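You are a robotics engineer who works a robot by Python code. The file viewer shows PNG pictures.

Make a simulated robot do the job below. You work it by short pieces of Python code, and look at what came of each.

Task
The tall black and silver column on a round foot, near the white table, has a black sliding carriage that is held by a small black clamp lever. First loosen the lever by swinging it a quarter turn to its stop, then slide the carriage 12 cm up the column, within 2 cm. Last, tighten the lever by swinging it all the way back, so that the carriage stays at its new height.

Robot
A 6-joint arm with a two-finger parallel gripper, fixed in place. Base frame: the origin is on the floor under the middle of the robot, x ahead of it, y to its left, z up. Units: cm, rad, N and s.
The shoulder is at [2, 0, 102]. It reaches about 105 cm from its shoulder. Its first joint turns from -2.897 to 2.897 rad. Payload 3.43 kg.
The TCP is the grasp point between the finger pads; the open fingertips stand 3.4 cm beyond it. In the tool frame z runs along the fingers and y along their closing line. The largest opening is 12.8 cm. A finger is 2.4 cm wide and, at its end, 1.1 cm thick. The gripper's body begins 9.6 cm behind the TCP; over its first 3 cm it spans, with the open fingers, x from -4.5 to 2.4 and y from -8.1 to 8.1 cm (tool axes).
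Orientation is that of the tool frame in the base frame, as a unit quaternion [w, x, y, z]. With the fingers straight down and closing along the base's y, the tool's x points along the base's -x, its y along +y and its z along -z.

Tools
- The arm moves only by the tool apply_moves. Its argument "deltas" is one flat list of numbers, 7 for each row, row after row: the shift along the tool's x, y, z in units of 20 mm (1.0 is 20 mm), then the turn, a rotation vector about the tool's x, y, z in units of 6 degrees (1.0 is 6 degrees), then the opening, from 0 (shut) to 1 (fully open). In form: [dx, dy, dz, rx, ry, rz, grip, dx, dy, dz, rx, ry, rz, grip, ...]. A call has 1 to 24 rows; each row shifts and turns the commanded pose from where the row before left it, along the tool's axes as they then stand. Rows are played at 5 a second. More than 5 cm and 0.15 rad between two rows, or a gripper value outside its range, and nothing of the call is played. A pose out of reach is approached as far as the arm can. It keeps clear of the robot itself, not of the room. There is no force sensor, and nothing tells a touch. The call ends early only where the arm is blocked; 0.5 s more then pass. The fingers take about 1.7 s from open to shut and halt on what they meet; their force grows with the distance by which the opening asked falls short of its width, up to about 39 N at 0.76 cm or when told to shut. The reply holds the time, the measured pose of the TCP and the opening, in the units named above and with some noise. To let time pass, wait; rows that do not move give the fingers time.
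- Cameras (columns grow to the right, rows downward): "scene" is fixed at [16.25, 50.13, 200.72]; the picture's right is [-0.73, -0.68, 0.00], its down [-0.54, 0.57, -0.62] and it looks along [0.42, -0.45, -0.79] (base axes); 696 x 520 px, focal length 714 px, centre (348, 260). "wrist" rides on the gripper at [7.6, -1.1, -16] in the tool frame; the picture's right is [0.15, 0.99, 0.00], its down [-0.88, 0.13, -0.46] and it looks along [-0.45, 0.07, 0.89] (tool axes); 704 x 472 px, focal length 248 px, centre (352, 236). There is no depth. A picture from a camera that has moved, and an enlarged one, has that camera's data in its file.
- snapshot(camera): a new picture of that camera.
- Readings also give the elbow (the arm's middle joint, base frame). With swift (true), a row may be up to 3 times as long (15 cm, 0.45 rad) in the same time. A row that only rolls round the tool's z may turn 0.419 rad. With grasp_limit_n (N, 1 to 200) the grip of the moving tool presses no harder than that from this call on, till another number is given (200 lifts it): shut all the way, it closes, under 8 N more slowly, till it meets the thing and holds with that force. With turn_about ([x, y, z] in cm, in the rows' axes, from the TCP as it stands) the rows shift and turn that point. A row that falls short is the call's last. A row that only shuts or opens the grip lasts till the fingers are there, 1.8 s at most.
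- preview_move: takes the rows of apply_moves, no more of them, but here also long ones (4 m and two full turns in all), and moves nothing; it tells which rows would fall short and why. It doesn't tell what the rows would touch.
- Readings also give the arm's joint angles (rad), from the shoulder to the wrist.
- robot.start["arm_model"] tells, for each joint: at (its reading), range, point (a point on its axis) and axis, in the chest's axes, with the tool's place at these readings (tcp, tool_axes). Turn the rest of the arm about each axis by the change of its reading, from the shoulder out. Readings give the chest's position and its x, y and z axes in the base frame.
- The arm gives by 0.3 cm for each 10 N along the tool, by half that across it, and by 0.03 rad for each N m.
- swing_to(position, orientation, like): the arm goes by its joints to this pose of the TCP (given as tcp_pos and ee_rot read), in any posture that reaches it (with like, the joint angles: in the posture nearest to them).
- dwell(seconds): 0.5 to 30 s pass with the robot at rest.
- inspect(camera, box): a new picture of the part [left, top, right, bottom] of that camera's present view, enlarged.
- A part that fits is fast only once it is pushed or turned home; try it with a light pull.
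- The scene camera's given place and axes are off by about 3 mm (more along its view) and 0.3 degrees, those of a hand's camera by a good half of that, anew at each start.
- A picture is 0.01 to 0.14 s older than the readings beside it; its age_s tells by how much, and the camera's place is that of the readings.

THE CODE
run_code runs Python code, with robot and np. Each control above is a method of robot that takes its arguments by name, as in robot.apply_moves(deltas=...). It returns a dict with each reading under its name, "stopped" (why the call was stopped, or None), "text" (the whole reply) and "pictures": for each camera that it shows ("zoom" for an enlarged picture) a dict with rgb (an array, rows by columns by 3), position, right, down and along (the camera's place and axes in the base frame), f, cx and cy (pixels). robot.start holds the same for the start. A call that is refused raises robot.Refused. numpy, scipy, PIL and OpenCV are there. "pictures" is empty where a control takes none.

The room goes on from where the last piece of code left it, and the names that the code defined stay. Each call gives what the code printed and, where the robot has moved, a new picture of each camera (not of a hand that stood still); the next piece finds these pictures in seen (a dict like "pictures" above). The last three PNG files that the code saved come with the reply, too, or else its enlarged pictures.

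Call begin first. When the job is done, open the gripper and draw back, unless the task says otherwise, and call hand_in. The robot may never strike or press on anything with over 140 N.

Request:
begin()

```text
The code runs in /workdir/runs/start0.
time: 0.0
tcp_pos: [33.49, -3.42, 128.04]
ee_rot: [0.0, 0.0, 1.0, 0.0]
gripper_width: 12.81
joint angles: [0.11, -0.276, 0.0, 1.644, 0.0, 1.773, -0.11]
elbow: [-5.05, 0.6, 141.49]
chest position: [-0.04, -0.0, 101.83]
chest axes: [[1.0, 0.0, -0.0001], [0.0, 1.0, 0.0], [0.0001, 0.0, 1.0]]
at 0 s; pictures: scene, wrist
```

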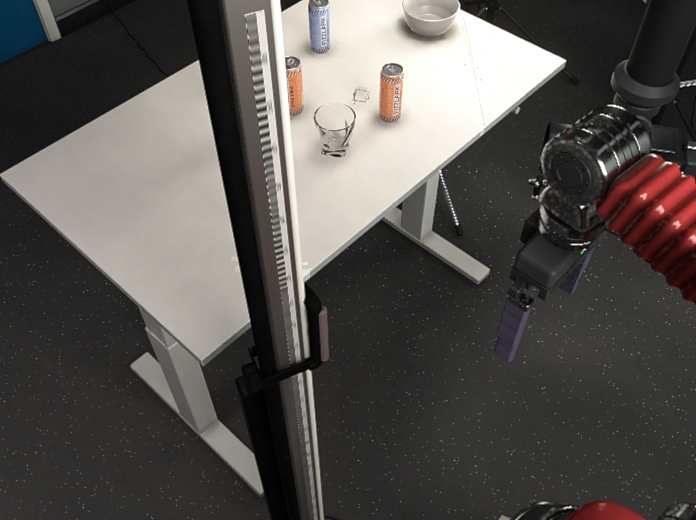

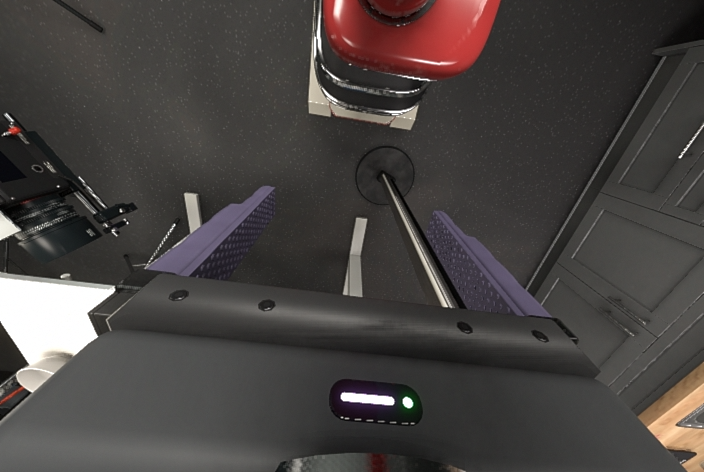

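```python
print({k:v for k,v in robot.start.items() if k not in ('pictures',)})
for c,p in robot.start['pictures'].items():
    print(c,{k:v for k,v in p.items() if k!='rgb'})
r=robot.inspect(camera='scene',box=[210,270,370,430])
r=robot.inspect(camera='scene',box=[180,0,440,260])
```

```text
{'stopped': None, 'text': 'time: 0.0\ntcp_pos: [33.49, -3.42, 128.04]\nee_rot: [0.0, 0.0, 1.0, 0.0]\ngripper_width: 12.81\njoint angles: [0.11, -0.276, 0.0, 1.644, 0.0, 1.773, -0.11]\nelbow: [-5.05, 0.6, 141.49]\nchest position: [-0.04, -0.0, 101.83]\nchest axes: [[1.0, 0.0, -0.0001], [0.0, 1.0, 0.0], [0.0001, 0.0, 1.0]]', 'time': 0.0, 'tcp_pos': [33.49, -3.42, 128.04], 'ee_rot': [0.0, 0.0, 1.0, 0.0], 'gripper_width': 12.81, 'joint angles': [0.11, -0.276, 0.0, 1.644, 0.0, 1.773, -0.11], 'elbow': [-5.05, 0.6, 141.49], 'chest position': [-0.04, -0.0, 101.83], 'chest axes': [[1.0, 0.0, -0.0001], [0.0, 1.0, 0.0], [0.0001, 0.0, 1.0]], 'arm_model': {'at': [0.1103, -0.27541, 0.0, 1.64358, -0.00017, 1.77343, -0.11048], 'range': [[-2.86234, 2.86234], [-1.46608, 2.05949], [0.0, 0.0], [0.03491, 2.56563], [-2.86234, 2.86234], [-2.00713, 2.00713], [-3.00197, 3.00197]], 'point': [[1.99, 0.0, -17.35], [1.99, 0.0, 0.15], [-1.24, 0.36, 11.65], [-4.95, 0.77, 39.57], [6.76, -0.53, 46.08], [33.34, -3.47, 51.58], [33.34, -3.47, 44.58]], 'axis': [[0.0001, 0.0, -1.0], [0.11, 0.9939, 0.0], [0.0, 0.0, 0.0], [0.11, 0.9939, 0.0], [0.9736, -0.1078, 0.2013], [0.11, 0.9939, -0.0001], [0.0001, -0.0001, -1.0]], 'slides': [False, False, False, False, False, False, False], 'tcp': [33.35, -3.48, 26.48], 'tool_axes': [[-1.0, -0.0003, -0.0001], [-0.0003, 1.0, -0.0001], [0.0001, -0.0001, -1.0]]}}
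scene {'position': array([ 16.25,  50.13, 200.72]), 'right': array([-0.7312, -0.6821,  0.    ]), 'down': array([-0.5357,  0.5743, -0.619 ]), 'along': array([ 0.4222, -0.4526, -0.7854]), 'f': 714.3, 'cx': 348.0, 'cy': 260.0, 'age_s': 0.05}
wrist {'position': array([ 25.57,  -4.55, 144.2 ]), 'right': array([-1.494e-01,  9.888e-01,  2.000e-04]), 'down': array([0.8802, 0.1329, 0.4557]), 'along': array([ 0.4506,  0.0682, -0.8901]), 'f': 248.3, 'cx': 352.0, 'cy': 236.0, 'age_s': 0.041}
at 0 s; pictures: 002_zoom.png, 003_zoom.png
```

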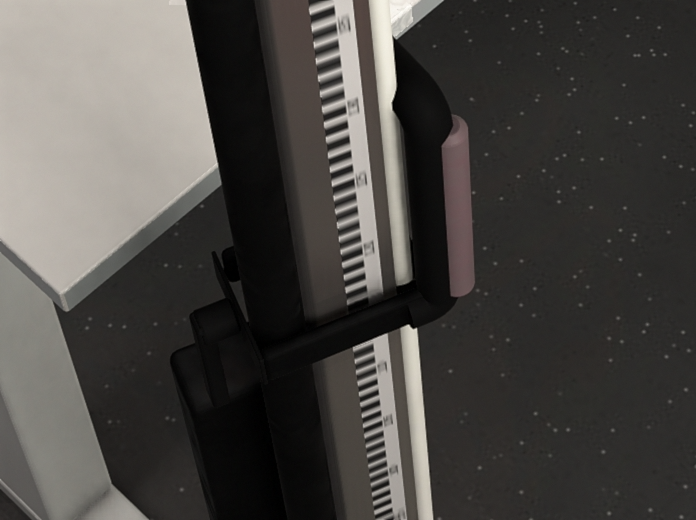

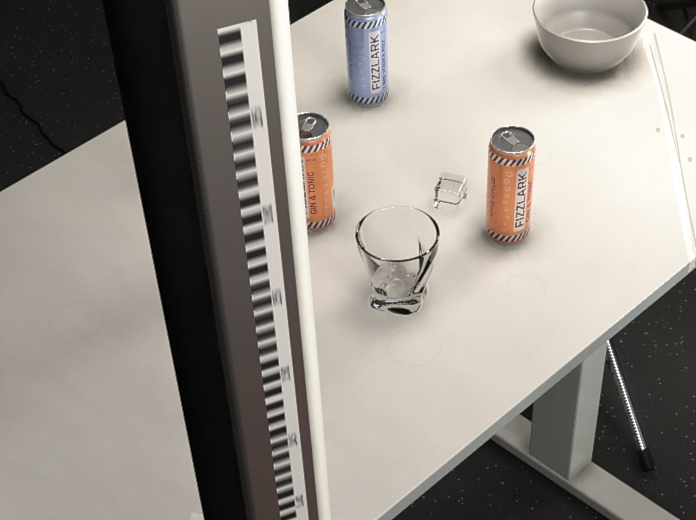

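```python
from PIL import Image
import cv2
from scipy.spatial.transform import Rotation as Rot
def bright(p,name,g=0.5):
    im=(255*(p['rgb']/255.)**g).astype(np.uint8)
    Image.fromarray(im).save(name)
r=robot.inspect(camera='scene',box=[220,320,320,420]); bright(r['pictures']['zoom'],'a.png')
r=robot.inspect(camera='scene',box=[180,270,420,520]); bright(r['pictures']['zoom'],'b.png')
r=robot.inspect(camera='wrist',box=[330,130,500,320]); bright(r['pictures']['zoom'],'c.png',0.7)
```

```text
at 0 s; pictures: a.png, b.png, c.png
```

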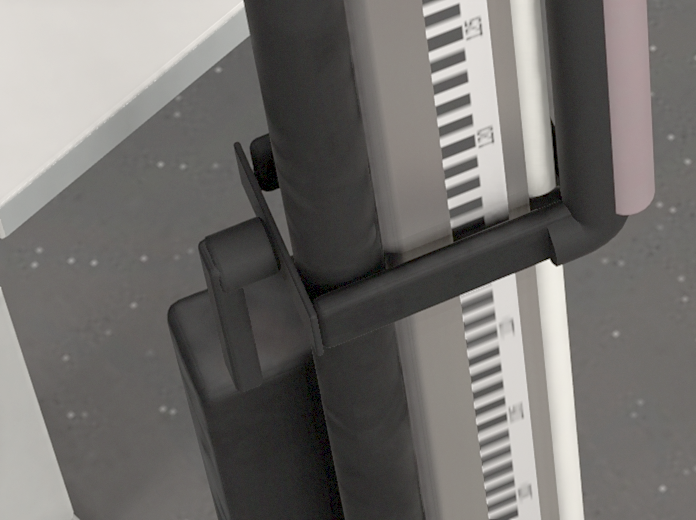

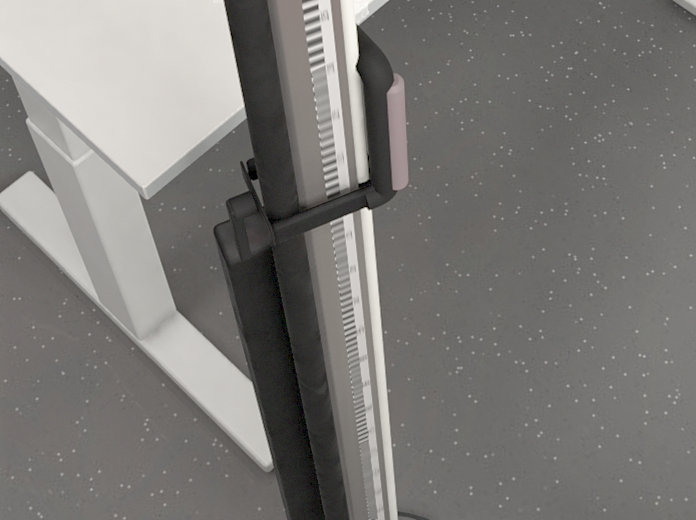

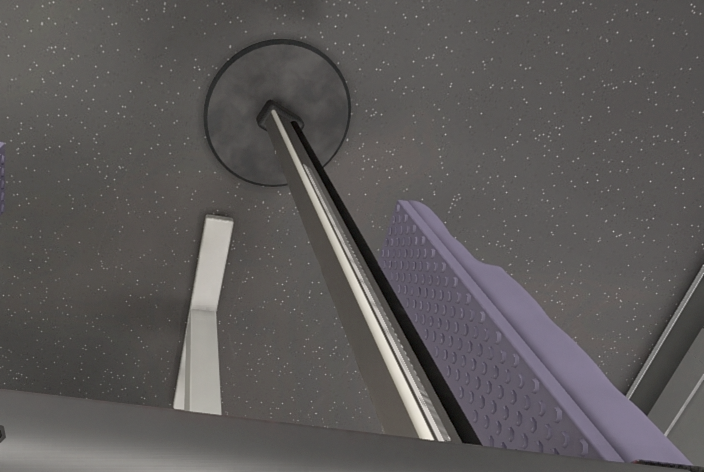

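```python
AM=robot.start['arm_model']; CH=np.array(robot.start['chest position'])
def fk(q,allpts=False):
    R=np.eye(3); t=np.zeros(3); pts=[]
    for i in range(7):
        p=np.array(AM['point'][i]); a=np.array(AM['axis'][i])
        pts.append(R@p+t+CH)
        if np.linalg.norm(a)<.5: continue
        Ri=Rot.from_rotvec(a/np.linalg.norm(a)*(q[i]-AM['at'][i])).as_matrix()
        t=t+R@(p-Ri@p); R=R@Ri
    P=R@np.array(AM['tcp'])+t+CH; RR=R@np.array(AM['tool_axes']).T
    return (P,RR,pts) if allpts else (P,RR)
from scipy.optimize import least_squares
RG=np.array(AM['range']); IDX=[0,1,3,4,5,6]
def ik(P,R,q0):
    def f(x):
        q=np.zeros(7); q[IDX]=x; p,r=fk(q)
        return np.r_[p-P,30*Rot.from_matrix(r@R.T).as_rotvec()]
    x0=np.clip(np.array(q0)[IDX],RG[IDX,0]+1e-3,RG[IDX,1]-1e-3)
    s=least_squares(f,x0,bounds=(RG[IDX,0],RG[IDX,1]))
    q=np.zeros(7); q[IDX]=s.x
    return q,np.linalg.norm(s.fun)
def ikall(P,R,n=40):
    out=[]; rs=np.random.RandomState(0)
    for i in range(n):
        q0=rs.uniform(RG[:,0],RG[:,1]); q,e=ik(P,R,q0)
        if e<0.05 and not any(np.abs(q-o).max()<0.05 for o in out): out.append(q)
    return out
def q2R(q): return Rot.from_quat([q[1],q[2],q[3],q[0]]).as_matrix()
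def R2q(R):
    x=Rot.from_matrix(R).as_quat(); return [float(x[3]),float(x[0]),float(x[1]),float(x[2])]
def frame(z,xh):
    z=np.array(z,float); z/=np.linalg.norm(z); x=np.array(xh,float); x-=z*(x@z); x/=np.linalg.norm(x)
    return np.c_[x,np.cross(z,x),z]
def ray(p,u,v):
    d=p['along']+(u-p['cx'])/p['f']*p['right']+(v-p['cy'])/p['f']*p['down']; return np.array(p['position']),d/np.linalg.norm(d)
def proj(p,X):
    d=np.array(X)-p['position']; z=d@p['along']; return np.array([p['cx']+p['f']*(d@p['right'])/z,p['cy']+p['f']*(d@p['down'])/z])
def tri(rays):
    A=np.zeros((3,3)); b=np.zeros(3)
    for o,d in rays:
        M=np.eye(3)-np.outer(d,d); A+=M; b+=M@o
    X=np.linalg.solve(A,b); return X,[round(float(np.linalg.norm(np.cross(X-o,d))),2) for o,d in rays]
def atz(p,u,v,z):
    o,d=ray(p,u,v); return o+d*(z-o[2])/d[2]
np.set_printoptions(precision=3,suppress=True)
S0=robot.start['pictures']['scene']; W0=robot.start['pictures']['wrist']
print(atz(W0,396,158,3))
for u,v,z in [(246,357,116),(252,373,116),(323,330,122),(290,365,116),(310,365,116),(268,375,116)]: print(atz(S0,u,v,z))
for P,z,x in [((36,5,125),(1,.6,-.3),(0,0,1)),((40,5,125),(1,.6,0),(0,0,-1)),((40,5,118),(1,.8,-1.),(0,0,-1))]:
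    print(P,z,x)
    for q in ikall(np.array(P),frame(z,x)): print(q,fk(q,True)[2][3],fk(q,True)[2][5])
```

```text
[45.744 23.011  3.   ]
[ 60.475  23.119 116.   ]
[ 58.041  24.227 116.   ]
[ 53.029  15.476 122.   ]
[ 55.191  19.892 116.   ]
[ 53.212  18.046 116.   ]
[ 56.247  22.969 116.   ]
(36, 5, 125) (1, 0.6, -0.3) (0, 0, 1)
[ 0.517 -0.778  0.     2.495 -1.778 -1.039 -1.594] [-19.879  12.409 133.16 ] [ 15.161  -7.512 131.262]
[ 0.517 -0.778  0.     2.496  1.364  1.039  1.547] [-19.884  12.4   133.16 ] [ 15.162  -7.513 131.261]
(40, 5, 125) (1, 0.6, 0) (0, 0, -1)
(40, 5, 118) (1, 0.8, -1.0) (0, 0, -1)
[ 0.315 -0.519  0.     2.316  0.919  0.976 -1.386] [-13.518   5.033 138.56 ] [ 24.543  -7.356 133.441]
[ 0.315 -0.519  0.     2.316 -2.223 -0.976  1.756] [-13.518   5.034 138.56 ] [ 24.543  -7.354 133.442]
at 0 s; pictures: none, as the robot has not moved
```

```python
COL=np.array([56,19.5])
ST={'q':np.array(robot.start['joint angles']),'P':np.array(robot.start['tcp_pos']),'R':q2R(robot.start['ee_rot'])}
def upd(r,pr=True):
    ST['q']=np.array(r['joint angles']); ST['P']=np.array(r['tcp_pos']); ST['R']=q2R(r['ee_rot']); ST['w']=r['gripper_width']
    if pr: print('t',r['time'],'P',ST['P'],'z',ST['R'][:,2],'x',ST['R'][:,0],'w',ST['w'],'q',ST['q'],'stopped',r['stopped'])
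    return r
BODY=np.array([[x,y,z] for x in(-1.2,1.2) for y in(-7.5,7.5) for z in(3.4,-4)]+[[x,y,z] for x in(-4.5,2.4) for y in(-8.1,0,8.1) for z in(-9.6,-13)]+[[10,y,z] for y in(-5,3) for z in(-14,-20)]+[[0,0,3.4]])
def pathcheck(q0,q1,n=12):
    for s in np.linspace(0,1,n):
        P,R,pts=fk(q0+(q1-q0)*s,True); B=P+BODY@R.T
        print(round(s,2),P,'col dist',round(np.linalg.norm(B[:,:2]-COL,axis=1).min(),1),'zmin',round(B[:,2].min(),1))
P=np.array([36,5,125.]);R=frame((1,.6,-.3),(0,0,1))
q1,e=ik(P,R,[0.517,-0.778,0,2.496,1.364,1.039,1.547]); pathcheck(ST['q'],q1)
```

```text
0.0 [ 33.301  -3.465 128.312] col dist 23.5 zmin 124.9
0.09 [ 33.023  -1.495 126.926] col dist 23.2 zmin 122.6
0.18 [ 32.871   0.493 125.86 ] col dist 22.5 zmin 120.6
0.27 [ 32.864   2.4   125.112] col dist 20.8 zmin 119.1
0.36 [ 33.01    4.127 124.661] col dist 19.4 zmin 118.0
0.45 [ 33.302   5.579 124.469] col dist 18.4 zmin 117.3
0.55 [ 33.717   6.671 124.483] col dist 17.7 zmin 117.2
0.64 [ 34.221   7.335 124.636] col dist 17.3 zmin 117.6
0.73 [ 34.763   7.517 124.85 ] col dist 17.7 zmin 118.5
0.82 [ 35.284   7.188 125.04 ] col dist 18.9 zmin 119.8
0.91 [ 35.719   6.342 125.119] col dist 20.7 zmin 121.3
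1.0 [ 36.   5. 125.] col dist 21.4 zmin 123.0
at 0 s; pictures: none, as the robot has not moved
```

```python
r=upd(robot.swing_to(position=P.tolist(),orientation=R2q(R),like=q1.tolist()))
```

```text
t 3.9 P [ 35.86   4.96 125.05] z [ 0.83   0.499 -0.248] x [0.211 0.13  0.969] w 12.81 q [ 0.518 -0.782  0.     2.494  1.361  1.04   1.55 ] stopped None
at 4 s; pictures: scene, wrist
```

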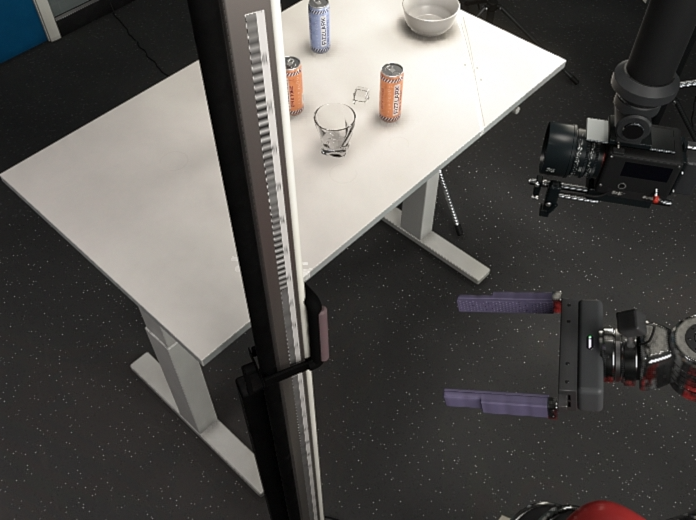

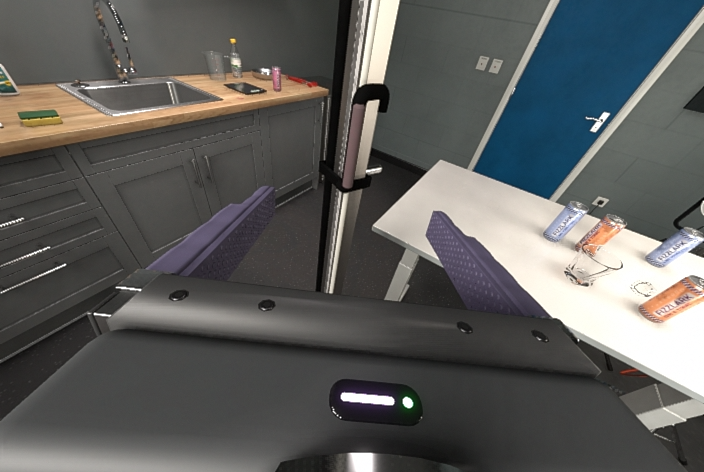

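```python
V={}
def zoom(cam,box,name,g=0.6):
    r=robot.inspect(camera=cam,box=box); p=r['pictures']['zoom']; V[name]=p; bright(p,name+'.png',g); return p
V['w1']=seen['wrist']; V['s1']=seen['scene']
zoom('wrist',[265,75,445,205],'w1a')
zoom('wrist',[295,130,415,210],'w1b')
zoom('scene',[220,275,350,400],'s1a',0.5)
```

```text
at 4 s; pictures: w1a.png, w1b.png, s1a.png
```

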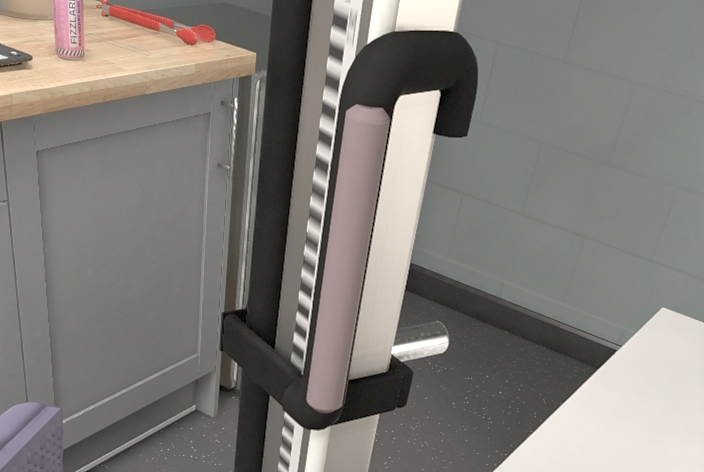

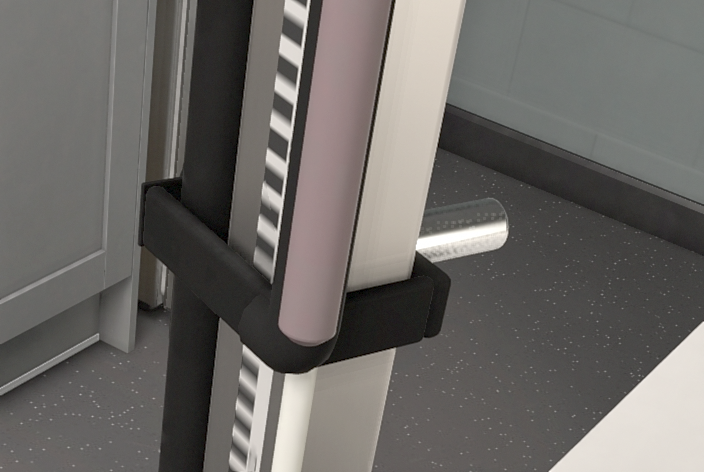

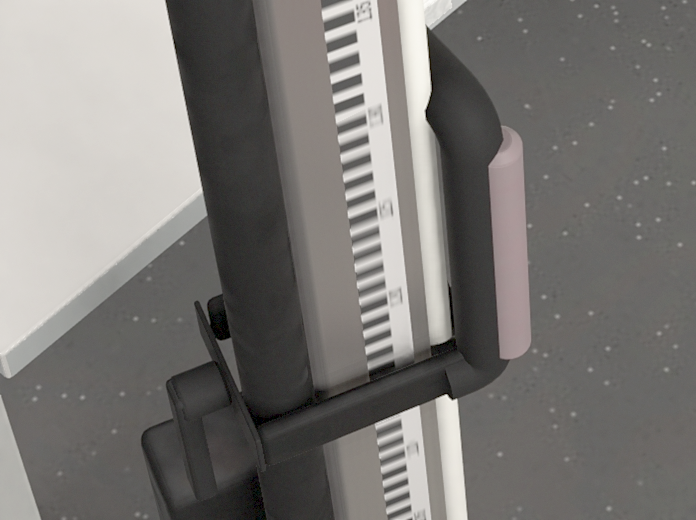

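```python
print('pink top',tri([ray(V['w1a'],367,108),ray(V['s1a'],508,135)]))
print('pink bot',tri([ray(V['w1a'],324,408),ray(V['s1a'],516,352)]))
print('plate corner top',tri([ray(V['w1b'],143,183),ray(V['s1a'],258,428)]))
print('plate corner bot',tri([ray(V['w1b'],141,245),ray(V['s1a'],265,470)]))
for P,z,x in [((42,36,120),(.75,-.66,-.2),(0,0,1)),((57,42,120),(0,-1,-.2),(0,0,1)),((68,40,120),(-.5,-.86,-.2),(0,0,1)),((62,27,116),(-.7,-.7,0),(0,0,1))]:
    print(P,z,x)
    for q in ikall(np.array(P),frame(z,x)): print(q,fk(q,True)[2][3],fk(q,True)[2][5])
```

```text
pink top (array([ 52.454,  15.71 , 128.446]), [0.25, 0.25])
pink bot (array([ 52.456,  15.882, 116.619]), [0.51, 0.51])
plate corner top (array([ 56.082,  23.874, 116.976]), [0.18, 0.18])
plate corner bot (array([ 55.993,  23.962, 114.854]), [0.38, 0.38])
(42, 36, 120) (0.75, -0.66, -0.2) (0, 0, 1)
[-1.179  0.372  0.     1.618 -1.25   1.783 -1.084] [  8.899  16.848 137.625] [ 23.52   52.253 124.935]
[-1.179  0.372  0.     1.618  1.892 -1.783  2.058] [  8.895  16.848 137.626] [ 23.519  52.251 124.935]
(57, 42, 120) (0, -1, -0.2) (0, 0, 1)
(68, 40, 120) (-0.5, -0.86, -0.2) (0, 0, 1)
(62, 27, 116) (-0.7, -0.7, 0) (0, 0, 1)
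at 4 s; pictures: none, as the robot has not moved
```

```python
P=np.array([41,38,120.]);R=frame((.75,-.6,-.1),(0,0,1))
sols=ikall(P,R)
for q in sols:
    print(q); pathcheck(ST['q'],q)
```

```text
[-1.221  0.404  0.     1.631 -1.327  1.81  -1.059]
0.0 [ 35.91    5.009 125.126] col dist 21.5 zmin 123.1
0.09 [ 35.11    9.101 121.113] col dist 17.6 zmin 116.5
0.18 [ 33.488  11.68  117.165] col dist 15.7 zmin 111.1
0.27 [ 31.828  12.691 113.672] col dist 17.0 zmin 107.3
0.36 [ 30.886  12.476 110.972] col dist 17.8 zmin 105.4
0.45 [ 31.199  11.724 109.312] col dist 17.6 zmin 105.1
0.55 [ 32.939  11.349 108.824] col dist 17.6 zmin 104.3
0.64 [ 35.826  12.291 109.513] col dist 11.4 zmin 103.9
0.73 [ 39.15   15.304 111.255] col dist 9.6 zmin 105.3
0.82 [ 41.877  20.767 113.812] col dist 5.9 zmin 108.6
0.91 [ 42.845  28.552 116.856] col dist 11.5 zmin 113.2
1.0 [ 41.  38. 120.] col dist 19.9 zmin 116.5
[-1.221  0.404  0.     1.631  1.815 -1.81   2.082]
0.0 [ 35.91    5.009 125.126] col dist 21.5 zmin 123.1
0.09 [ 41.376   3.772 126.781] col dist 16.3 zmin 124.5
0.18 [ 46.722   3.506 127.81 ] col dist 11.3 zmin 125.2
0.27 [ 51.632   4.327 128.182] col dist 7.5 zmin 125.4
0.36 [ 55.765   6.274 127.929] col dist 5.7 zmin 125.0
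0.45 [ 58.78    9.294 127.148] col dist 2.9 zmin 124.0
0.55 [ 60.368  13.247 125.981] col dist 2.2 zmin 122.8
0.64 [ 60.278  17.917 124.601] col dist 4.0 zmin 121.6
0.73 [ 58.339  23.032 123.182] col dist 4.4 zmin 120.4
0.82 [ 54.466  28.29  121.879] col dist 1.9 zmin 119.5
0.91 [ 48.661  33.38  120.803] col dist 10.2 zmin 118.0
1.0 [ 41.  38. 120.] col dist 19.9 zmin 116.5
at 4 s; pictures: none, as the robot has not moved
```

```python
def clear(q0,q1,n=40):
    m=1e9; zm=1e9; rm=1e9
    for s in np.linspace(0,1,n):
        P,R,pts=fk(q0+(q1-q0)*s,True); B=P+BODY@R.T
        arm=np.vstack([np.linspace(pts[3],pts[5],8),np.linspace(pts[5],P,8)])
        m=min(m,np.linalg.norm(B[:,:2]-COL,axis=1).min(),np.linalg.norm(arm[:,:2]-COL,axis=1).min()-4); zm=min(zm,B[:,2].min()); rm=min(rm,np.linalg.norm(B[:,:2],axis=1).min())
    return round(m,1),round(zm,1),round(rm,1)
qa=np.array([0.2,-0.45,0,2.1,0,1.45,0.2]); qb=np.array([-1.3,-0.1,0,1.85,-0.3,1.55,-0.6]); qc=sols[0]
for a,b in [(ST['q'],qa),(qa,qb),(qb,qc)]: print(fk(b)[0],fk(b)[1][:,2],clear(a,b))
```

```text
[ 29.07   -5.503 115.332] [ 0.041 -0.008 -0.999] (np.float64(19.5), np.float64(109.0), np.float64(15.6))
[ 18.848  33.173 115.116] [ 0.245 -0.223 -0.944] (np.float64(17.1), np.float64(110.4), np.float64(18.1))
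[ 41.  38. 120.] [ 0.777 -0.621 -0.104] (np.float64(19.8), np.float64(110.1), np.float64(30.6))
at 4 s; pictures: none, as the robot has not moved
```

```python
def swingq(q):
    P,R=fk(q); return upd(robot.swing_to(position=P.tolist(),orientation=R2q(R),like=[float(v) for v in q]))
for q in (qa,qb,qc):
    r=swingq(q)
    if r['stopped'] or np.abs(ST['q']-q).max()>0.1: break
```

```text
t 7.0 P [ 29.08  -5.51 115.3 ] z [ 0.044 -0.005 -0.999] x [-0.92   0.39  -0.042] w 12.81 q [ 0.206 -0.452  0.     2.098  0.003  1.454  0.195] stopped None
t 12.4 P [ 18.82  33.23 115.05] z [ 0.243 -0.224 -0.944] x [ 0.315 -0.902  0.295] w 12.81 q [-1.3   -0.099  0.     1.847 -0.3    1.553 -0.6  ] stopped None
t 14.8 P [ 41.14  38.08 119.92] z [ 0.776 -0.622 -0.104] x [ 0.083 -0.062  0.995] w 12.81 q [-1.222  0.405  0.     1.628 -1.326  1.812 -1.066] stopped None
at 15 s; pictures: scene, wrist
```

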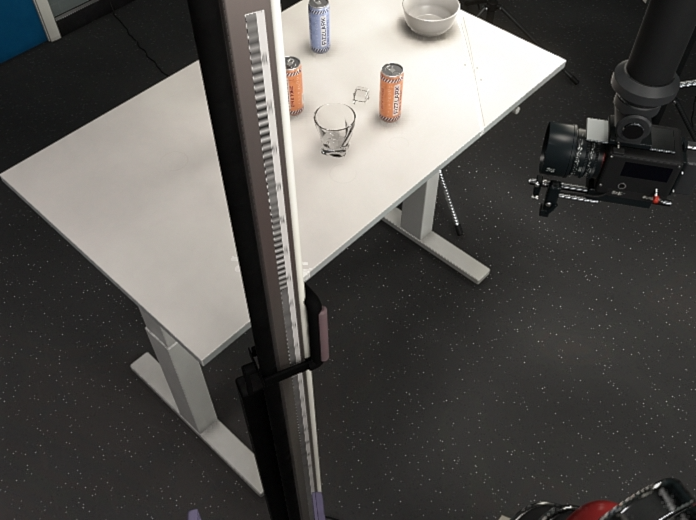

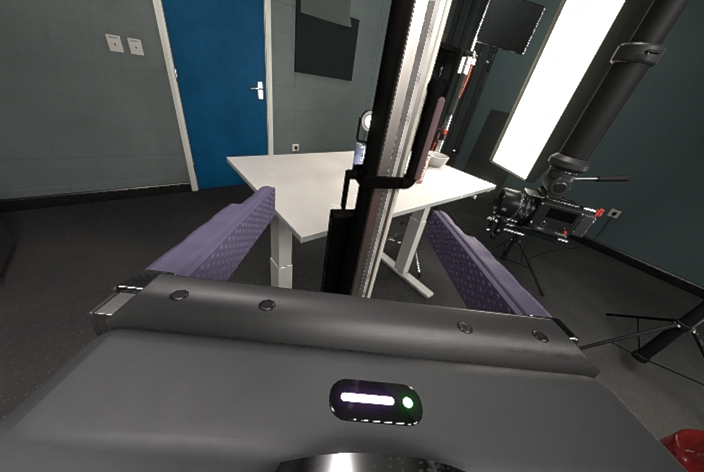

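```python
V['w2']=seen['wrist']
zoom('wrist',[280,90,490,230],'w2a',0.55)
zoom('wrist',[300,150,420,230],'w2b',0.5)
zoom('wrist',[250,160,460,300],'w2c',0.5)
```

```text
at 15 s; pictures: w2a.png, w2b.png, w2c.png
```

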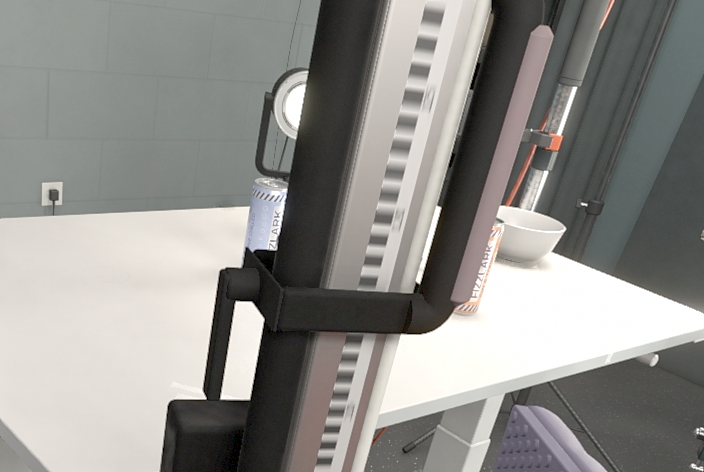

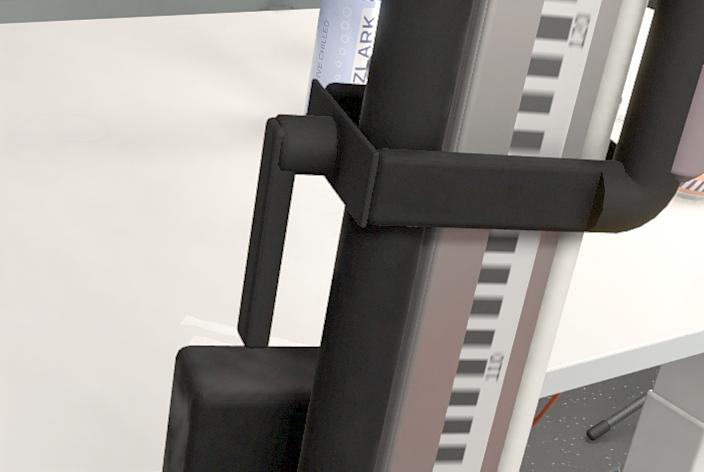

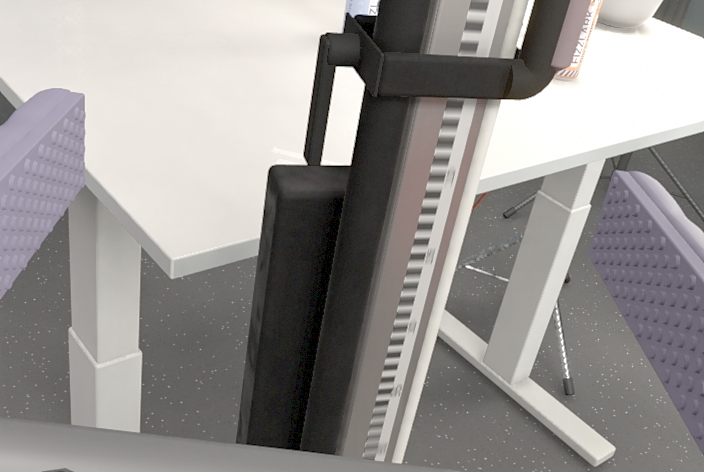

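```python
print('plate near top',tri([ray(V['w2b'],378,151),ray(V['s1a'],258,428),ray(V['w1b'],143,183)]))
print('plate near bot',tri([ray(V['w2b'],365,225),ray(V['s1a'],265,470),ray(V['w1b'],141,245)]))
print('plate far top',tri([ray(V['w2b'],314,79),ray(V['s1a'],196,302)]))
print('lever tip',tri([ray(V['w2b'],256,347),ray(V['s1a'],207,497)]))
print('lever top',tri([ray(V['w2b'],273,119),ray(V['s1a'],170,380)]))
print('pink top',tri([ray(V['w1a'],367,108),ray(V['s1a'],508,135),ray(V['w2a'],543,27)]))
print('pink bot',tri([ray(V['w1a'],324,408),ray(V['s1a'],516,352),ray(V['w2a'],458,302)]))
for P,z,x in [((66,42,116),(.75,-.66,0),(0,0,1)),((64,40,114),(.6,-.8,0),(0,0,1)),((60,38,114),(.5,-.86,0),(0,0,1))]:
    print(P,z,x)
    q,e=ik(np.array(P),frame(z,x),ST['q']); print(q,e,clear(ST['q'],q))
```

```text
plate near top (array([ 55.932,  23.78 , 117.081]), [0.15, 0.24, 0.18])
plate near bot (array([ 55.815,  23.856, 115.057]), [0.16, 0.45, 0.37])
plate far top (array([ 60.559,  22.225, 117.285]), [0.13, 0.13])
lever tip (array([ 58.16 ,  24.888, 110.653]), [0.12, 0.12])
lever top (array([ 59.233,  24.588, 116.829]), [0.15, 0.15])
pink top (array([ 52.374,  15.662, 128.433]), [0.27, 0.25, 0.11])
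pink bot (array([ 52.294,  15.831, 116.839]), [0.49, 0.57, 0.14])
(66, 42, 116) (0.75, -0.66, 0) (0, 0, 1)
[-0.913  0.924  0.     0.914 -1.554  1.633 -1.302] 2.0674827754582567e-14 (np.float64(15.4), np.float64(111.5), np.float64(47.2))
(64, 40, 114) (0.6, -0.8, 0) (0, 0, 1)
[-0.907  1.031  0.     0.764 -1.511  1.828 -1.339] 2.1912729180990127e-10 (np.float64(13.9), np.float64(109.5), np.float64(47.2))
(60, 38, 114) (0.5, -0.86, 0) (0, 0, 1)
[-0.92   0.977  0.     0.865 -1.46   1.949 -1.278] 9.88165433562292e-14 (np.float64(11.8), np.float64(109.5), np.float64(47.2))
at 15 s; pictures: none, as the robot has not moved
```

```python
def rows_to(P0,R0,P1,R1,grip,step=2.0,ang=0.08):
    rv=Rot.from_matrix(R0.T@R1).as_rotvec(); n=int(max(1,np.ceil(np.linalg.norm(P1-P0)/step),np.ceil(np.linalg.norm(rv)/ang)))
    return [(P0+(P1-P0)*i/n,R0@Rot.from_rotvec(rv*i/n).as_matrix(),grip) for i in range(1,n+1)]
CMD={'P':None,'R':None,'g':1.0}
def play(poses,**kw):
    P0,R0=CMD['P'],CMD['R']; r=None
    for k in range(0,len(poses),24):
        d=[]
        for P,R,g in poses[k:k+24]:
            d+=list(R0.T@(P-P0)/2.0)+list(Rot.from_matrix(R0.T@R).as_rotvec()/np.radians(6))+[g]; P0,R0=P,R
        r=robot.apply_moves(deltas=[float(v) for v in d],**kw); CMD.update(P=P0,R=R0,g=g); upd(r)
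        if r['stopped']: print(r['text']); break
    return r
def goto(P,R=None,g=None,step=2.0,ang=0.08,**kw):
    return play(rows_to(CMD['P'],CMD['R'],np.array(P,float),CMD['R'] if R is None else R,CMD['g'] if g is None else g,step,ang),**kw)
CMD['P'],CMD['R']=fk(qc)
P=np.array([59,39,113.]);R=frame((.45,-.89,0),(0,0,1)); q,e=ik(P,R,ST['q']); print(q,e,clear(ST['q'],q))
r=goto(P,R); print(r['text'])
V['w3']=robot.snapshot(camera='wrist')['pictures']['wrist']
c=proj(V['w3'],[58.5,24,113]); print(c)
zoom('wrist',[int(c[0]-75),int(c[1]-50),int(c[0]+75),int(c[1]+50)],'w3a',0.45)
```

```text
[-0.93   1.036  0.     0.778 -1.452  2.007 -1.3  ] 0.37312376131302805 (np.float64(13.1), np.float64(108.5), np.float64(47.2))
t 17.9 P [ 59.13  39.08 112.99] z [ 0.463 -0.886  0.001] x [0.001 0.001 1.   ] w 12.81 q [-0.934  1.035  0.     0.777 -1.454  2.011 -1.302] stopped None
time: 17.9
tcp_pos: [59.13, 39.08, 112.99]
ee_rot: [0.367, 0.605, -0.366, 0.605]
gripper_width: 12.81
joint angles: [-0.934, 1.035, 0.0, 0.777, -1.454, 2.011, -1.302]
elbow: [23.84, 29.43, 118.66]
joints allow a turn about the tool's z of: [4.189, -1.571]
chest position: [-0.01, 0.01, 101.83]
chest axes: [[1.0, 0.0, -0.0004], [0.0, 1.0, -0.0001], [0.0004, 0.0001, 1.0]]
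[411.389 191.379]
at 18 s; pictures: scene, wrist, w3a.png
```

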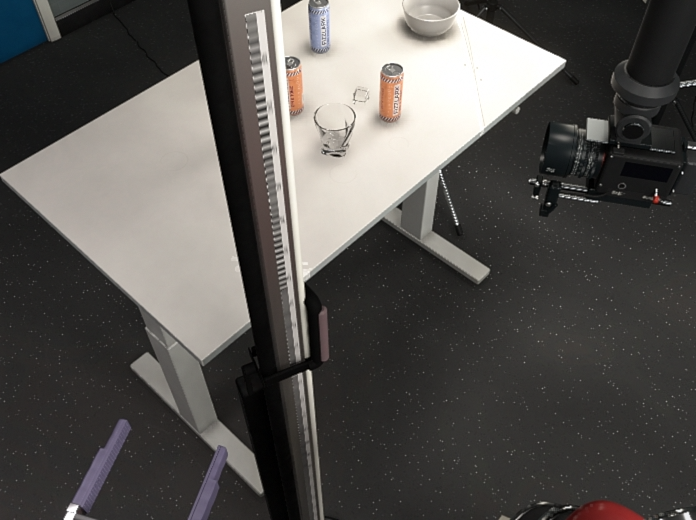

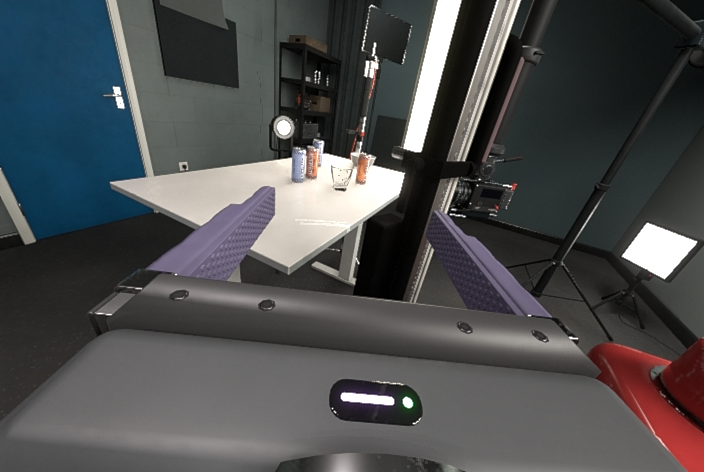

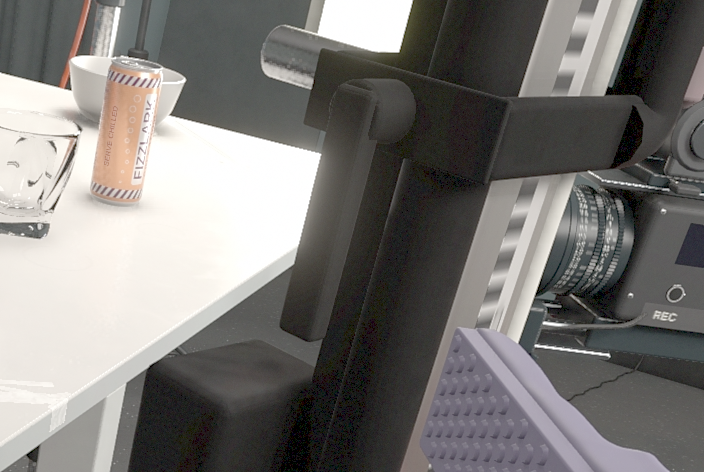

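```python
def T(*a): return tri([ray(V[a[i]],a[i+1],a[i+2]) for i in range(0,len(a),3)])
print('plate near top',T('w2b',378,151,'w3a',505,99),T('w2b',378,151,'w3a',505,99,'w1b',143,183))
print('plate near bot',T('w2b',365,225,'w3a',485,184),T('w2b',365,225,'w3a',485,184,'w1b',141,245))
print('plate far top',T('w2b',314,79,'w3a',321,49))
print('tip near outer',T('w2b',246,347,'w3a',308,342))
print('tip far outer',T('w2b',238,328,'w3a',281,328))
print('tip near inner',T('w2b',267,347,'w3a',322,338))
print('top near outer',T('w2b',277,120,'w3a',360,88))
print('box near outer top',T('w2b',188,385,'w3a',228,408))
print('box far outer top',T('w2b',178,349,'w3a',147,368))
zoom('wrist',[370,135,450,220],'w3b',0.4)
```

```text
plate near top (array([ 55.959,  23.547, 117.029]), [0.0, 0.0]) (array([ 55.955,  23.611, 117.091]), [0.06, 0.06, 0.1])
plate near bot (array([ 55.819,  23.655, 115.062]), [0.03, 0.03]) (array([ 55.9  ,  23.578, 115.098]), [0.04, 0.12, 0.15])
plate far top (array([ 61.13 ,  21.563, 117.016]), [0.01, 0.01])
tip near outer (array([ 58.885,  24.495, 110.146]), [0.03, 0.03])
tip far outer (array([ 59.784,  24.148, 110.21 ]), [0.07, 0.07])
tip near inner (array([ 58.671,  23.897, 110.145]), [0.02, 0.02])
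top near outer (array([ 59.258,  24.227, 116.68 ]), [0.04, 0.04])
box near outer top (array([ 60.471,  25.192, 108.044]), [0.18, 0.18])
box far outer top (array([ 63.651,  23.341, 107.456]), [0.04, 0.04])
at 18 s; pictures: w3b.png
```

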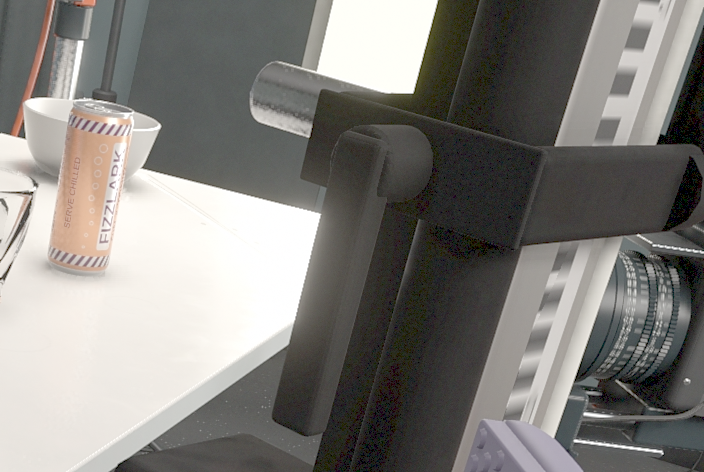

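```python
O=np.array([58.55,22.56,116.05]); tt=np.array([.933,-.359,0]); tt/=np.linalg.norm(tt); nn=np.array([-tt[1],tt[0],0]); zz=np.array([0,0,1.])
B=np.c_[tt,nn,zz]
def L(t,n,z): return O+B@np.array([t,n,z],float)
def loc(X): return B.T@(np.array(X)-O)
Rt=frame(tt,zz)
for P,R in [(L(-13,13,-4),frame(tt-.4*nn,zz)),(L(-13,1.6,-4),Rt),(L(-3,1.6,-4.5),Rt),(L(-8,1.6,0),Rt),(L(-8,1.6,12),Rt)]:
    q,e=ik(P,R,ST['q']); print(q,round(e,3))
r=goto(L(-13,13,-4),frame(tt-.4*nn,zz),g=0.25)
r=goto(L(-12,1.6,-4),Rt)
V['w4']=robot.snapshot(camera='wrist')['pictures']['wrist']
c=proj(V['w4'],L(0,1,-3)); print(c)
zoom('wrist',[int(c[0]-75),int(c[1]-50),int(c[0]+75),int(c[1]+50)],'w4a',0.45)
```

```text
[-1.072  0.684  0.     1.456 -1.435  1.78  -0.987] 0.0
[-1.05   0.255  0.     2.164 -1.686  1.47  -0.717] 0.0
[-0.834  0.315  0.     2.09  -1.85   1.326 -0.702] 0.0
[-0.939  0.208  0.     2.102 -1.751  1.376 -0.815] 0.0
[-0.939  0.062  0.     1.947 -1.685  1.332 -1.118] 0.0
t 20.0 P [ 51.18  39.38 112.15] z [ 0.732 -0.682 -0.005] x [ 0.005 -0.002  1.   ] w 3.2 q [-1.072  0.681  0.     1.454 -1.433  1.778 -0.993] stopped None
t 21.7 P [ 48.    28.26 112.08] z [ 0.934 -0.358  0.006] x [-0.005  0.002  1.   ] w 3.2 q [-1.028  0.257  0.     2.162 -1.707  1.459 -0.714] stopped None
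[357.804 176.3  ]
at 22 s; pictures: scene, wrist, w4a.png
```

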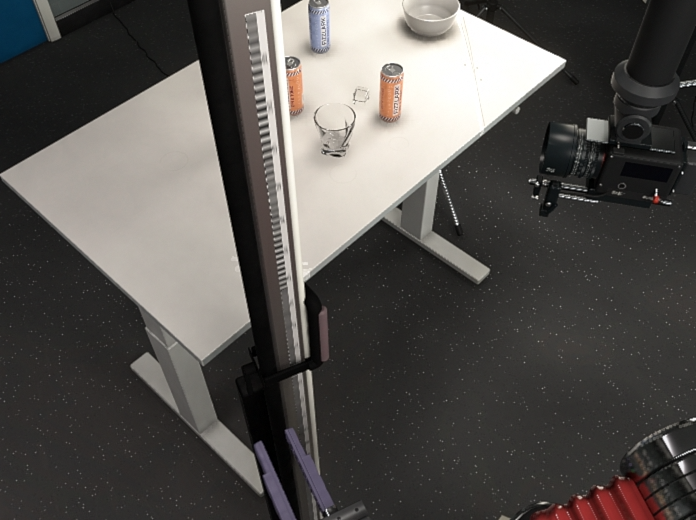

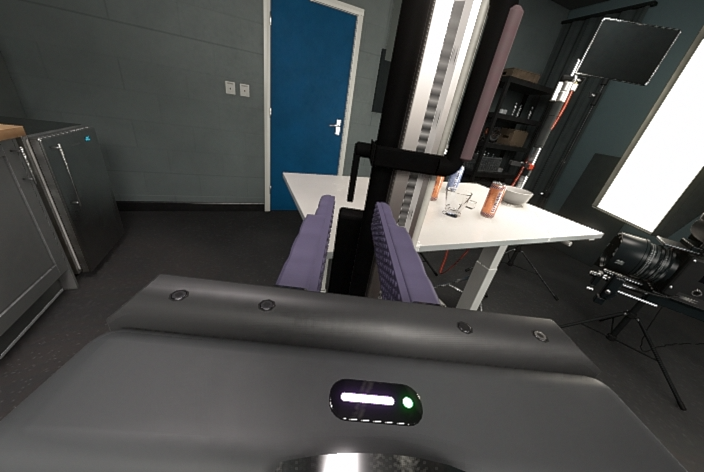

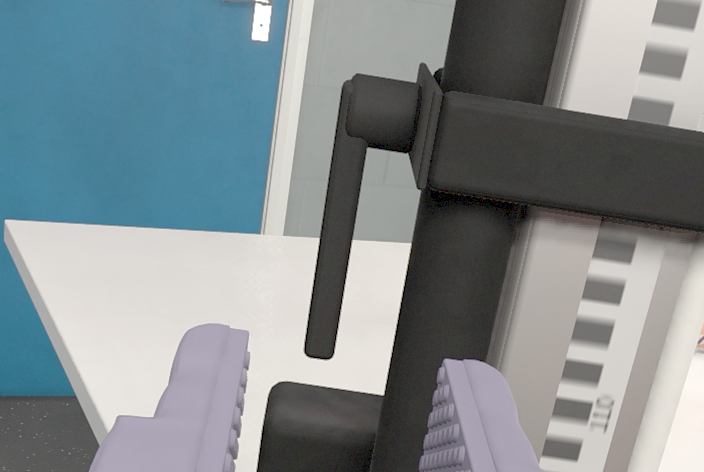

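```python
def att(p,u,v,t):
    o,d=ray(p,u,v); o=loc(o); d=B.T@d; return o+d*(t-o[0])/d[0]
def atn(p,u,v,n):
    o,d=ray(p,u,v); o=loc(o); d=B.T@d; return o+d*(n-o[1])/d[1]
p=V['w4a']; print('cam',loc(p['position']))
for nm,u,v,t in [('tip outer',305,355,-.5),('tip inner',333,357,-.5),('top outer',343,85,0),('col edge',390,355,-1),('col edge',412,240,-1),('col edge up',452,20,-1),('plate near top',437,95,-2.75),('plate near bot',422,187,-2.75),('plate far top',421,63,2.75),('hub top',385,76,0),('hub bot',385,151,0),('box top',275,383,2)]:
    print(nm,att(p,u,v,t))
def drawpts(p,pts,name,g=0.45):
    im=(255*(p['rgb']/255.)**g).astype(np.uint8).copy()
    for X in pts:
        c=proj(p,X); cv2.circle(im,(int(round(c[0])),int(round(c[1]))),2,(255,0,0),-1)
    Image.fromarray(im).save(name)
def fingerpts():
    w=ST['w']/2
    return [ST['P']+ST['R']@np.array([x,s*y,z]) for x in(-1.2,1.2) for s in(-1,1) for y in(w,w+1.1) for z in (3.4,0)]
drawpts(p,fingerpts(),'a.png')
print([ (loc(a[0]),a[1]) for a in [T('w4a',305,357,'w3a',308,342,'w2b',246,347),T('w4a',333,358,'w3a',322,338,'w2b',267,347),T('w4a',437,95,'w3a',505,99,'w2b',378,151),T('w4a',421,63,'w3a',321,49,'w2b',314,79)]])
zoom('scene',[225,400,345,520],'s4a',0.5)
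drawpts(V['s4a'],fingerpts(),'s4a.png')
```

```text
cam [-28.104   2.644   3.46 ]
tip outer [-0.5    1.821 -5.943]
tip inner [-0.5    1.127 -5.894]
top outer [0.    1.828 0.381]
col edge [-1.    -0.211 -5.472]
col edge [-1.    -0.244 -2.638]
col edge up [-1.    -0.256  2.13 ]
plate near top [-2.75  -0.037  0.772]
plate near bot [-2.75  -0.068 -1.101]
plate far top [ 2.75  -0.086  0.87 ]
hub top [0.    0.915 0.71 ]
hub bot [ 0.     0.64  -0.911]
box top [ 2.     2.449 -7.708]
[(array([-0.302,  1.838, -5.99 ]), [0.07, 0.03, 0.08]), (array([-0.258,  1.167, -5.981]), [0.06, 0.03, 0.08]), (array([-2.734, -0.045,  0.9  ]), [0.13, 0.07, 0.06]), (array([ 2.838, -0.072,  0.919]), [0.06, 0.04, 0.04])]
at 22 s; pictures: a.png, s4a.png
```

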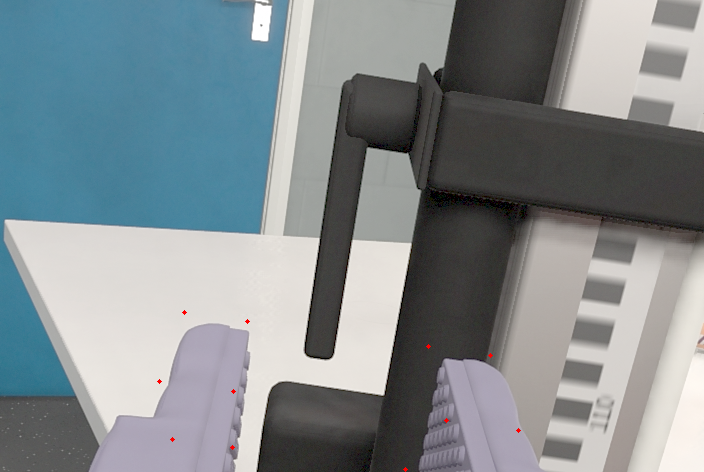

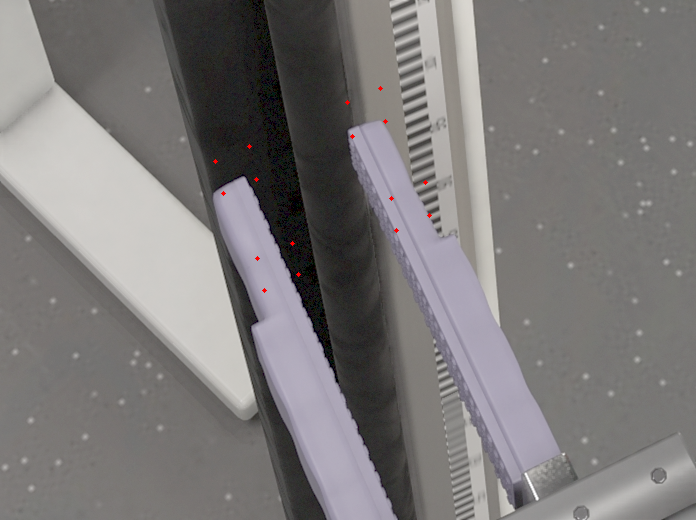

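```python
def line2(p,u,v):
    o,d=ray(p,u,v); o=loc(o)[:2]; d=(B.T@d)[:2]; return o,d/np.linalg.norm(d)
def X2(a,b):
    s=np.linalg.solve(np.c_[a[1],-b[1]],b[0]-a[0]); return a[0]+s[0]*a[1]
print('black/silver',X2(line2(V['w4a'],490,360),line2(V['w3a'],452,330)),X2(line2(V['w4a'],490,360),line2(V['w2b'],400,350)))
print('sil w4 x w2',X2(line2(V['w4a'],400,300),line2(V['w2b'],320,345)))
print('sil w4 x w1',X2(line2(V['w4a'],400,300),line2(V['w1b'],168,400)),line2(V['w1b'],168,400))
r=goto(L(-9,1.62,-4.8),Rt,g=1.1/12.8)
r=goto(L(-6.4,1.62,-4.8),Rt,step=0.7)
print(loc(ST['P']))
def look(name,X,hw=60,g=0.45):
    w=robot.snapshot(camera='wrist')['pictures']['wrist']; c=proj(w,X)
    return zoom('wrist',[int(c[0]-hw),int(c[1]-hw*2/3),int(c[0]+hw),int(c[1]+hw*2/3)],name,g)
look('w5a',L(0,1,-4))
```

```text
black/silver [-2.027 -2.446] [-0.73  -2.699]
sil w4 x w2 [-0.486 -0.269]
sil w4 x w1 [-1.451 -0.167] (array([-24.222, -34.457]), array([0.553, 0.833]))
t 22.8 P [ 50.8   27.29 111.19] z [ 0.933 -0.359  0.006] x [-0.006  0.001  1.   ] w 1.13 q [-0.962  0.286  0.     2.147 -1.759  1.419 -0.695] stopped None
t 24.1 P [ 53.26  26.42 111.08] z [ 0.933 -0.36   0.006] x [-0.005  0.002  1.   ] w 1.13 q [-0.904  0.298  0.     2.124 -1.801  1.379 -0.696] stopped None
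[-6.323  1.703 -4.97 ]
at 24 s; pictures: scene, wrist, w5a.png
```

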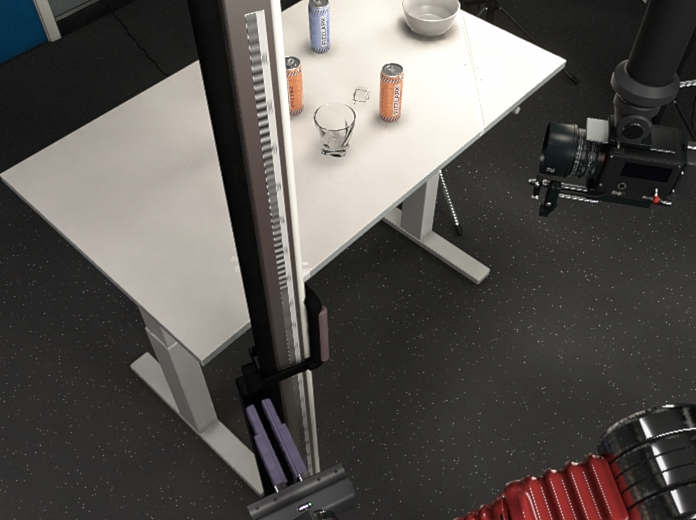

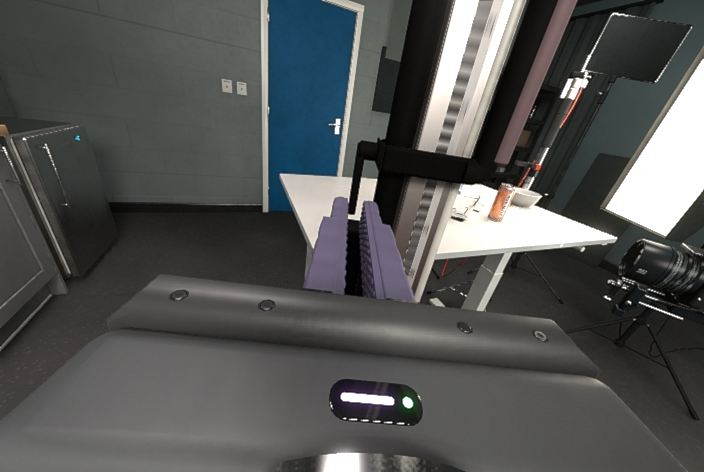

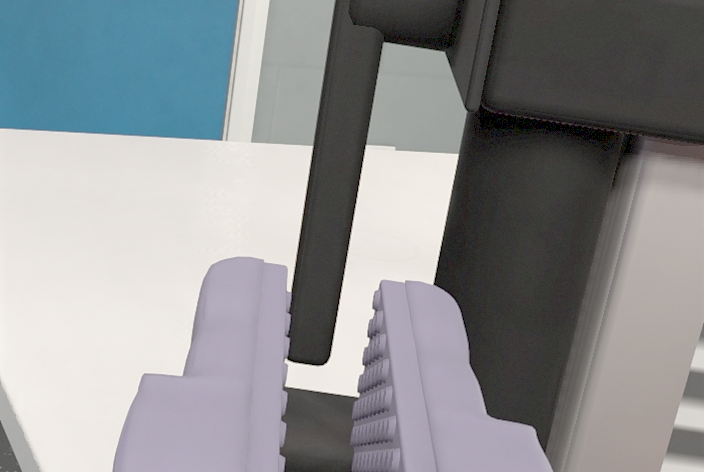

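```python
p=V['w5a']
for nm,u,v,t in [('L inner',287,267,-3.0),('L bump',292,295,-3.0),('R inner',381,282,-3.0),('R bump',374,297,-3.0),('R outer',464,320,-3.6),('R step',535,427,-7.3),('lever outer',303,220,0),('lever inner',331,355,-.4),('lever inner',357,200,-.4),('col',436,280,-.5),('col',466,120,-.5)]:
    print(nm,att(p,u,v,t))
print(loc(p['position']))
```

```text
L inner [-3.     2.082 -3.615]
L bump [-3.     1.956 -4.011]
R inner [-3.     0.751 -3.641]
R bump [-3.     0.811 -3.873]
R outer [-3.6   -0.408 -3.816]
R step [-7.3   -0.851 -3.676]
lever outer [ 0.     1.843 -3.799]
lever inner [-0.4    1.086 -5.842]
lever inner [-0.4    1.078 -3.247]
col [-0.5   -0.353 -4.309]
col [-0.5   -0.337 -1.775]
[-22.482   2.707   2.8  ]
at 24 s; pictures: none, as the robot has not moved
```

```python
r=goto(L(-5.6,1.76,-4.7),Rt,step=0.4)
r=goto(L(-3.5,1.76,-4.7),Rt,step=0.35)
print(loc(ST['P']))
look('w6a',L(0,1,-3))
```

```text
t 25.1 P [ 53.98  26.26 111.41] z [ 0.932 -0.361  0.006] x [-0.006  0.001  1.   ] w 1.13 q [-0.89   0.305  0.     2.114 -1.812  1.37  -0.698] stopped None
t 26.9 P [ 55.96  25.52 111.36] z [ 0.933 -0.36   0.006] x [-0.005  0.002  1.   ] w 1.14 q [-0.846  0.318  0.     2.091 -1.845  1.339 -0.7  ] stopped None
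[-3.48   1.832 -4.69 ]
at 27 s; pictures: scene, wrist, w6a.png
```

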